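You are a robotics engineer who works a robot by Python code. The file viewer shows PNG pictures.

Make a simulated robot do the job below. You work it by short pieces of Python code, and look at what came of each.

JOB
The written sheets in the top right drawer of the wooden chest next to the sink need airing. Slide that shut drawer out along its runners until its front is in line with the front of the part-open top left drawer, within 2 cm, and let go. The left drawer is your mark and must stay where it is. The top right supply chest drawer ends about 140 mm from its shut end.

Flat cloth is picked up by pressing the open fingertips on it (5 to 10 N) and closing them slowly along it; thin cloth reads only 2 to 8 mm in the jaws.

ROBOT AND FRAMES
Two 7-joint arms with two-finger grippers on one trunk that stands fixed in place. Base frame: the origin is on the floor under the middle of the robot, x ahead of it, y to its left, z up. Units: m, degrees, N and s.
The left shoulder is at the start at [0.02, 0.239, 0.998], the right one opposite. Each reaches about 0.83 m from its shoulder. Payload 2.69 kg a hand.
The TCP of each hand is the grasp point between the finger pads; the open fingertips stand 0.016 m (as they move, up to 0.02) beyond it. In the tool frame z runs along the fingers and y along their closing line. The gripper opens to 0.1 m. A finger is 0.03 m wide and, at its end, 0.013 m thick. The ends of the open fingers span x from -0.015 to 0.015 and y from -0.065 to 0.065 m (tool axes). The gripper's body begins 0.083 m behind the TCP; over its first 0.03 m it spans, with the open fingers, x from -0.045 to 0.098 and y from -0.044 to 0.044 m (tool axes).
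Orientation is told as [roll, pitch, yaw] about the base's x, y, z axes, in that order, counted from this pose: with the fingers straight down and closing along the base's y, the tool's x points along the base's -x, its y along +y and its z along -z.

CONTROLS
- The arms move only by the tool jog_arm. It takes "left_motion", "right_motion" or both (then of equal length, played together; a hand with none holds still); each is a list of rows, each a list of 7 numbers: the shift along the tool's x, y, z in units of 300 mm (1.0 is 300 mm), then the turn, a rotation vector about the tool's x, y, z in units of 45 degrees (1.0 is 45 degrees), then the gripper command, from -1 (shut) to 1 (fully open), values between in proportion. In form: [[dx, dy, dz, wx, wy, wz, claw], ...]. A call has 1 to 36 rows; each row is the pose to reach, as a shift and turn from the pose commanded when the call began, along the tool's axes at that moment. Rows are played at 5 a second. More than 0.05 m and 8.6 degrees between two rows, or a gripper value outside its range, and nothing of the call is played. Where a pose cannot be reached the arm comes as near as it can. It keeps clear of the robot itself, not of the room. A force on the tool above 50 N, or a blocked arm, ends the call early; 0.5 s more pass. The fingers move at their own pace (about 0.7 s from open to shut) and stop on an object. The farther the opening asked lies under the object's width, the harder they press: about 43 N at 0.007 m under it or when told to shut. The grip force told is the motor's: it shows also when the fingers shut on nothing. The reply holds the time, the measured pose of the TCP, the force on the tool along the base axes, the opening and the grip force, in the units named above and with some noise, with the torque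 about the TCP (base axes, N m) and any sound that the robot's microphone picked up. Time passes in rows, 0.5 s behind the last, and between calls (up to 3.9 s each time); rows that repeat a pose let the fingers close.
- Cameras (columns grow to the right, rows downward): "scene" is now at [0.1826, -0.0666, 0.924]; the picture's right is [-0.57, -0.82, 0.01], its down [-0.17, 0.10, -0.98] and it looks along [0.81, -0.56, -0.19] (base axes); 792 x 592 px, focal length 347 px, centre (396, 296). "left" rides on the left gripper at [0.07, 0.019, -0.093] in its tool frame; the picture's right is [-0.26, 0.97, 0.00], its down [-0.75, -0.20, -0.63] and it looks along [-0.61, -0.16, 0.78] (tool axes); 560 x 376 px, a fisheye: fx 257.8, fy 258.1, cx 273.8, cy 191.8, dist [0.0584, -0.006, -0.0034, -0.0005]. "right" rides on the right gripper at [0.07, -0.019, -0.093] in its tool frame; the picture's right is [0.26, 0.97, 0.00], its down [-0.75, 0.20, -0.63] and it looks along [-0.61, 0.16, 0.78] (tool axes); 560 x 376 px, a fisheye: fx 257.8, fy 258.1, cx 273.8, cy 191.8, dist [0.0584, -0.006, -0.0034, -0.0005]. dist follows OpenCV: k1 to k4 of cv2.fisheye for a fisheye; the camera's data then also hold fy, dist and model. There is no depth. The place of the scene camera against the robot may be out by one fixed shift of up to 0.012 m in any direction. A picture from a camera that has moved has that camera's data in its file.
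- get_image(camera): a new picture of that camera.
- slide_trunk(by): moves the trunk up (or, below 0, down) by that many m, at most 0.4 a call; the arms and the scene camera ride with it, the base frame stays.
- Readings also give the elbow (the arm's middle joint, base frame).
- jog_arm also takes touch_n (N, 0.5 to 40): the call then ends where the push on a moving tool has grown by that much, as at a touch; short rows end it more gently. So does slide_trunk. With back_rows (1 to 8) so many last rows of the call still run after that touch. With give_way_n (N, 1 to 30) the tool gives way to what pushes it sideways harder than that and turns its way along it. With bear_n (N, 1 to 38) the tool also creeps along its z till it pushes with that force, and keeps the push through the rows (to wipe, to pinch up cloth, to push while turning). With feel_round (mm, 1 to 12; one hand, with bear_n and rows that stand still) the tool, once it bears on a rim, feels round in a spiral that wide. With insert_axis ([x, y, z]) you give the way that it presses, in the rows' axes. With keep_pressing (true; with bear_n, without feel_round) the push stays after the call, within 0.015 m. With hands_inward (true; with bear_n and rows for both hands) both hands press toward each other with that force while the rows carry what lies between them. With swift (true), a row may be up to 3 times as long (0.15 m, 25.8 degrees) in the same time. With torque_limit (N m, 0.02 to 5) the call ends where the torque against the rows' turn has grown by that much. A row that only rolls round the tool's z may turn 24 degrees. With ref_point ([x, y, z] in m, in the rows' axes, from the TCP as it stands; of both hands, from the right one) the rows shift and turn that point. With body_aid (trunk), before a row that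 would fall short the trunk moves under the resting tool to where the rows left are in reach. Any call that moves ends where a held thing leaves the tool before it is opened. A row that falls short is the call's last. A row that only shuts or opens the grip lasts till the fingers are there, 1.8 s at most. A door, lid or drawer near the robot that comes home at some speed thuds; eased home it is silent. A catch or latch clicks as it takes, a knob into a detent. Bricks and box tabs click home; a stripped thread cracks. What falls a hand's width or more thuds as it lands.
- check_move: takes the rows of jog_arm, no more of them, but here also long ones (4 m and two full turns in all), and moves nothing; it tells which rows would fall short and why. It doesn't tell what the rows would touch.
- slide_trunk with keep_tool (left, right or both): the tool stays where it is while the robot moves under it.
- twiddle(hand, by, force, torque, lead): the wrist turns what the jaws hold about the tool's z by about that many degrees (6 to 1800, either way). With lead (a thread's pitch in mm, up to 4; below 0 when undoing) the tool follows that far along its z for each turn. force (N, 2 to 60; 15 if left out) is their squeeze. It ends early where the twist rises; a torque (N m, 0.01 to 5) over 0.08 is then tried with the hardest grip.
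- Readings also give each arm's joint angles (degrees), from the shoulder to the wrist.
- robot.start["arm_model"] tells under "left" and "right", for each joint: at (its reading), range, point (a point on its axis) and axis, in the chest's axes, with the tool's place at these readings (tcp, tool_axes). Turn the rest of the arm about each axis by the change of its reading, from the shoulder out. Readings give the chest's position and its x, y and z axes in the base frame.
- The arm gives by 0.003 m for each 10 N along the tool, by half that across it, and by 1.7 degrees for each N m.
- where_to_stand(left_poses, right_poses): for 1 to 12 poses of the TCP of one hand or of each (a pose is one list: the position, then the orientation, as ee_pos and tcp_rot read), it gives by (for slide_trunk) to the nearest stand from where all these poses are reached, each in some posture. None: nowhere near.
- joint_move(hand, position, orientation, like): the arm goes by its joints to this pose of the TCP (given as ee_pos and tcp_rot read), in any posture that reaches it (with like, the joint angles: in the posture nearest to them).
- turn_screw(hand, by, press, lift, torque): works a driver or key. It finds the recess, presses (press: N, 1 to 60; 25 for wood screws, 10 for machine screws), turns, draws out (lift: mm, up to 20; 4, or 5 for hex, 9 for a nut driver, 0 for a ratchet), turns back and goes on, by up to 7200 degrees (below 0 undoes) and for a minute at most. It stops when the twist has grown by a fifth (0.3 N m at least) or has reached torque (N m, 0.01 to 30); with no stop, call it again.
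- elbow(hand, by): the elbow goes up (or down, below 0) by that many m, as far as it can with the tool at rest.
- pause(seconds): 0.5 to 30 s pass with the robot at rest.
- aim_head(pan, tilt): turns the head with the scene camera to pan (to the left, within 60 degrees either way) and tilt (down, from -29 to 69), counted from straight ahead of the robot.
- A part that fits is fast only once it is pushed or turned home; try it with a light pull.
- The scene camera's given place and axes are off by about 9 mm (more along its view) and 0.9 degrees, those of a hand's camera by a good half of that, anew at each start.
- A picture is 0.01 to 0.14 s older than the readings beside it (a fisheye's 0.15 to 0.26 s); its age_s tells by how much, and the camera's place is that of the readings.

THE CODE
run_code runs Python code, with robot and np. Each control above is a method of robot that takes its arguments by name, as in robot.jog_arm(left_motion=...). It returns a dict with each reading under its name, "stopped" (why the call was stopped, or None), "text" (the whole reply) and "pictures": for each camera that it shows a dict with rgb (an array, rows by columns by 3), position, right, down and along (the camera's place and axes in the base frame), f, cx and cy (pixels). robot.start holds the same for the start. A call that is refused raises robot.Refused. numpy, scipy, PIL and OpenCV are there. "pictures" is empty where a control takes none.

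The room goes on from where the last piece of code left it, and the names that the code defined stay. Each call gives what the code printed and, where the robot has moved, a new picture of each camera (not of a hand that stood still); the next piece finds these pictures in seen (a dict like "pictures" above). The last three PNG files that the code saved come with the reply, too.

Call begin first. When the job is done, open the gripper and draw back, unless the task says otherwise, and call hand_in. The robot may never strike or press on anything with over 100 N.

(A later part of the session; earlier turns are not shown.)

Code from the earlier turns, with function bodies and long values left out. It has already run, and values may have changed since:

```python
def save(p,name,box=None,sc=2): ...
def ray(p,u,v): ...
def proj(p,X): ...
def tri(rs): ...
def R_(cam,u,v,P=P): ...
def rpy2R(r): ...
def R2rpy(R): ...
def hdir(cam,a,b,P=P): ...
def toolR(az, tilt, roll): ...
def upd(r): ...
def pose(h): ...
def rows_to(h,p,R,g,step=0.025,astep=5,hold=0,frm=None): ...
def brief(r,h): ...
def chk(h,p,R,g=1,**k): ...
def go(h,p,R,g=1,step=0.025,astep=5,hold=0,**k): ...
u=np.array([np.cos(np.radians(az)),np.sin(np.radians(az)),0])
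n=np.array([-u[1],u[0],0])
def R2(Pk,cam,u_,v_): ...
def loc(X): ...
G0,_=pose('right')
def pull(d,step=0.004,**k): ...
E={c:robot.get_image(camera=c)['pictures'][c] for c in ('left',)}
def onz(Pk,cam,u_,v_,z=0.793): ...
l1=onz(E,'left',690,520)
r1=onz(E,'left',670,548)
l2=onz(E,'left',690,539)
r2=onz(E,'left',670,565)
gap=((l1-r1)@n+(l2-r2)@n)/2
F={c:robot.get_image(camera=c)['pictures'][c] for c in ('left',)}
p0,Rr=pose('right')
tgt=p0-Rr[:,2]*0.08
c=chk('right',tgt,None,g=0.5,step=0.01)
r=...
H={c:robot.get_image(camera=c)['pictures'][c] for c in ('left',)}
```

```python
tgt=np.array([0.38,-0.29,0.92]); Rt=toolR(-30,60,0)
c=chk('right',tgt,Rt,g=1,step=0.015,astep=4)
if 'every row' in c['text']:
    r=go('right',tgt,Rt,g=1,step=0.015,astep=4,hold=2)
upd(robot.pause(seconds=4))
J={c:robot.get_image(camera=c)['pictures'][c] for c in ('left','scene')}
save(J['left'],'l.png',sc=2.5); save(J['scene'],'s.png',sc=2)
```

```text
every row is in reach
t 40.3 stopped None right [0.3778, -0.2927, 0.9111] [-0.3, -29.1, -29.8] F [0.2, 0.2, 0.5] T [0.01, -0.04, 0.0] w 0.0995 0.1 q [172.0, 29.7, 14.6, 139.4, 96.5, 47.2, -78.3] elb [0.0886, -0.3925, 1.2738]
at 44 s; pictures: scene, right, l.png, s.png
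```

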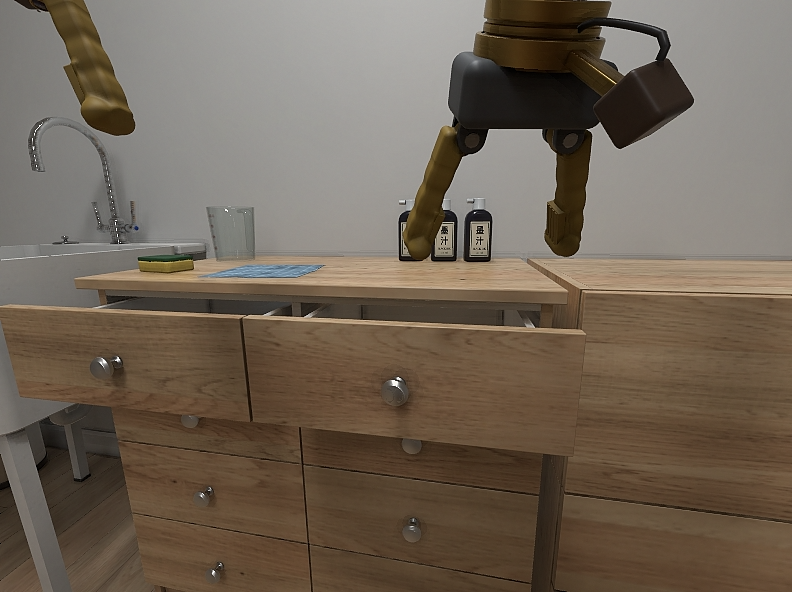

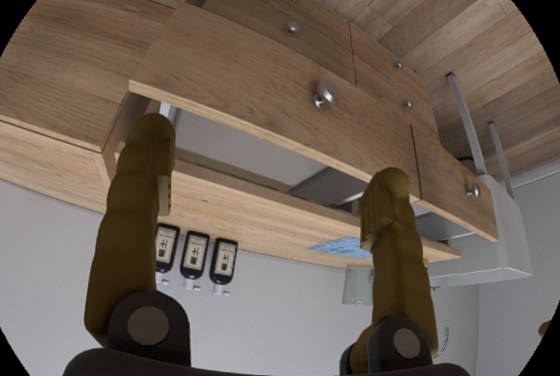

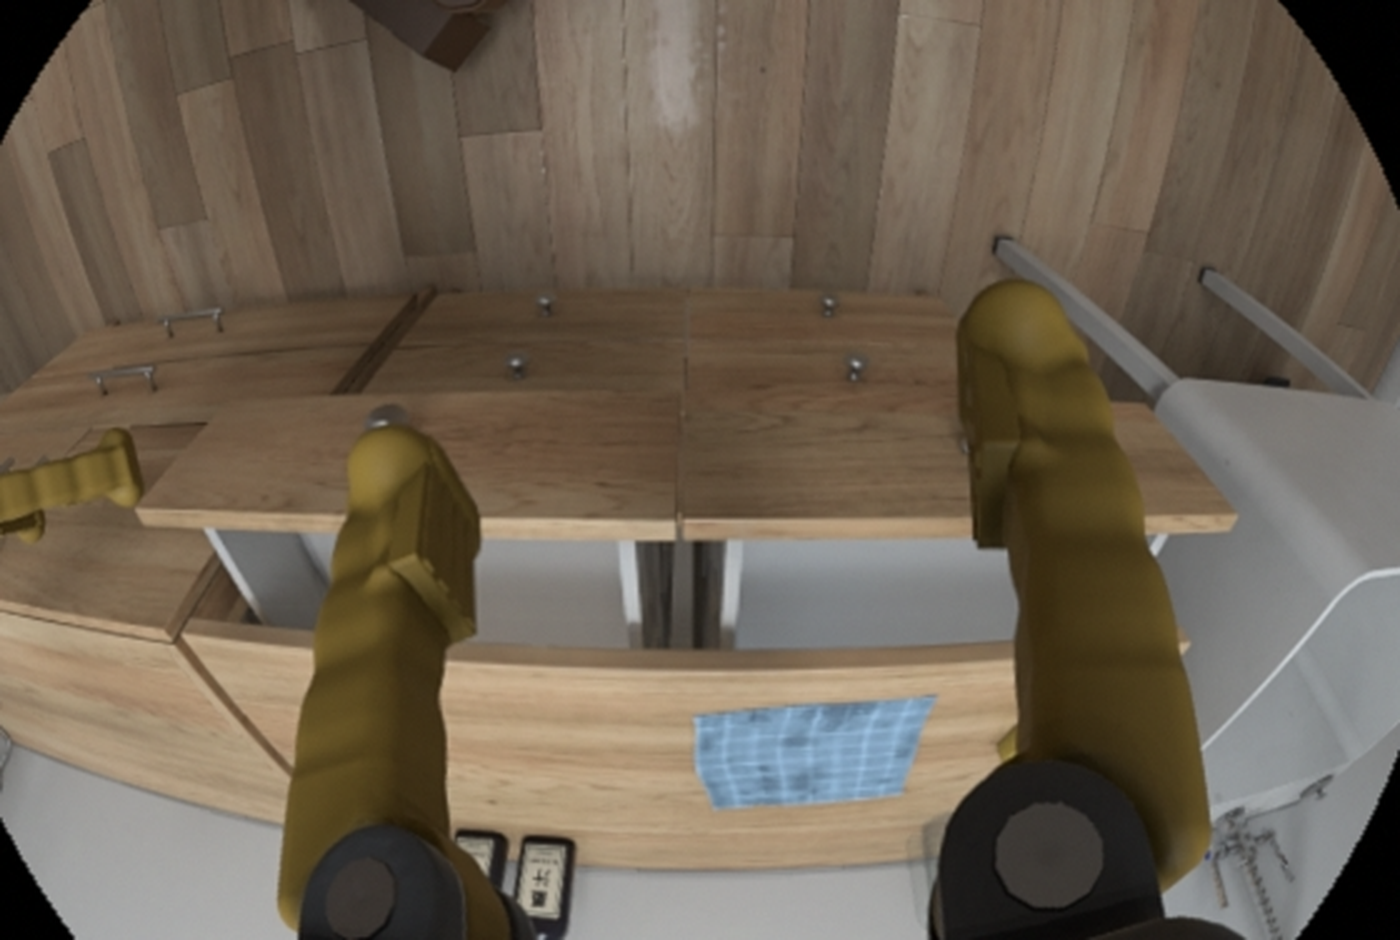

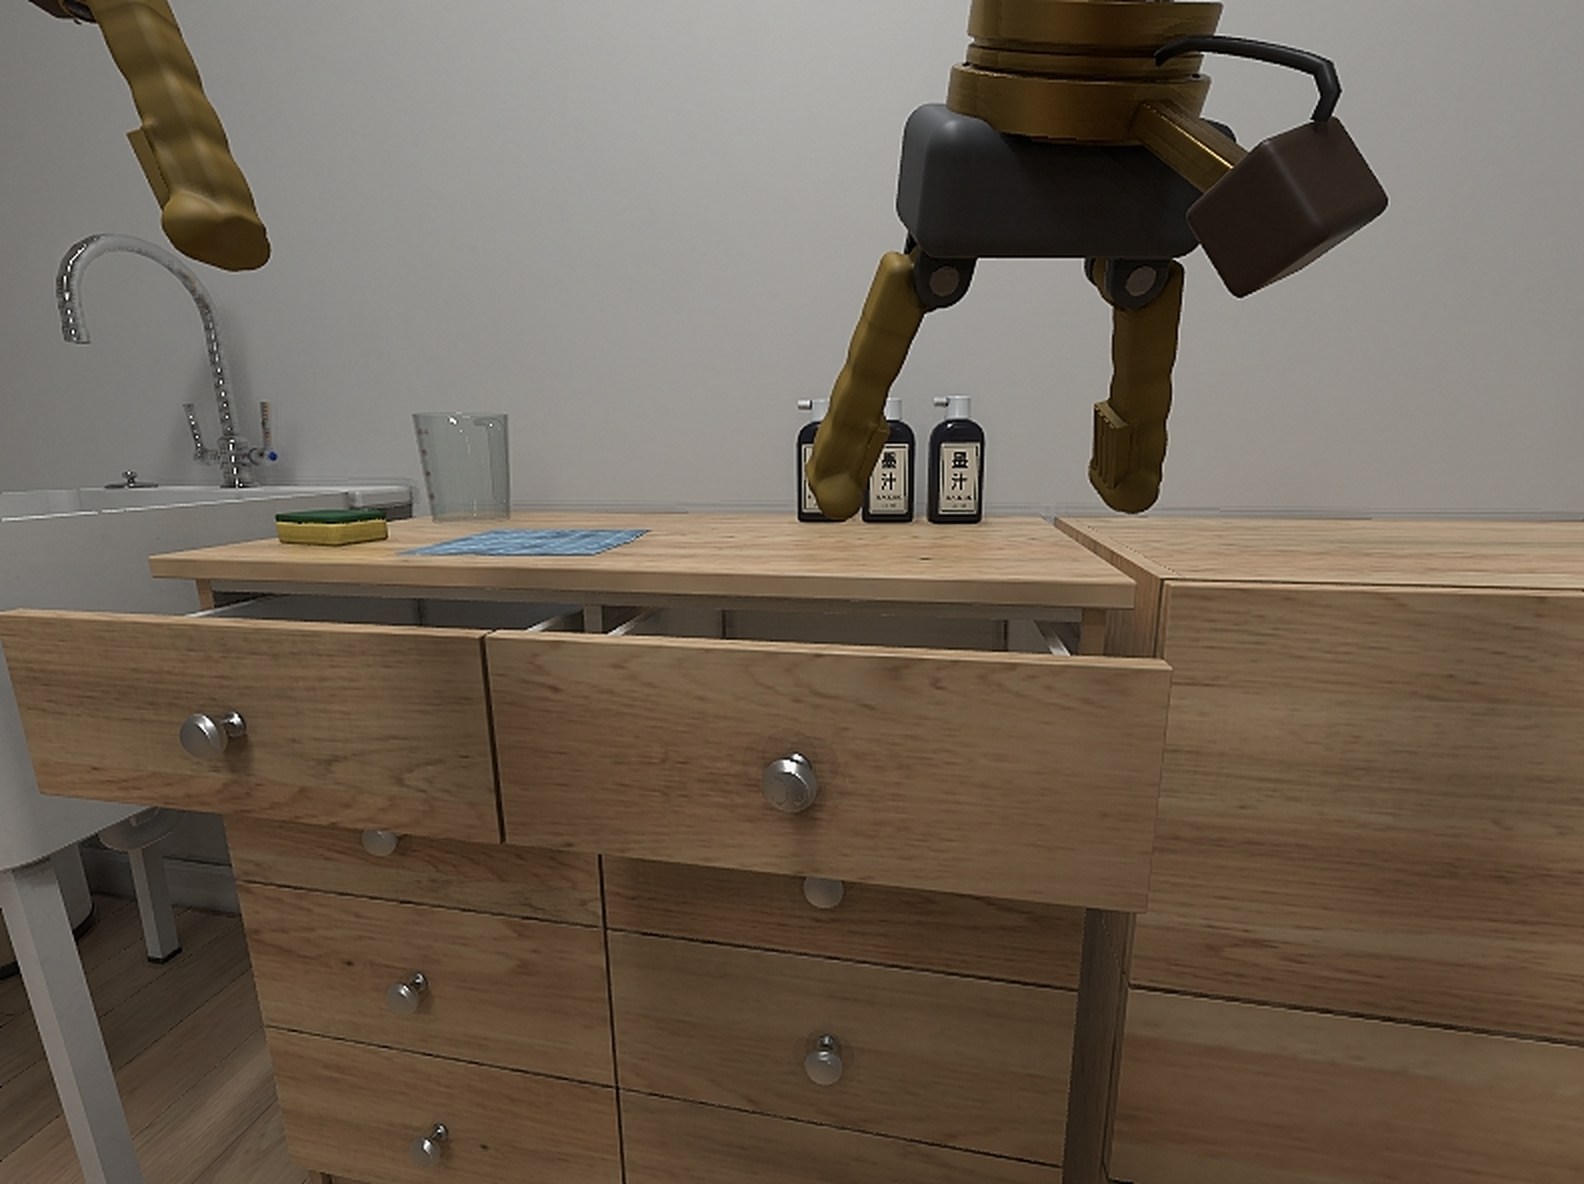

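Request:
hand_in()

```text
Handed in.
```

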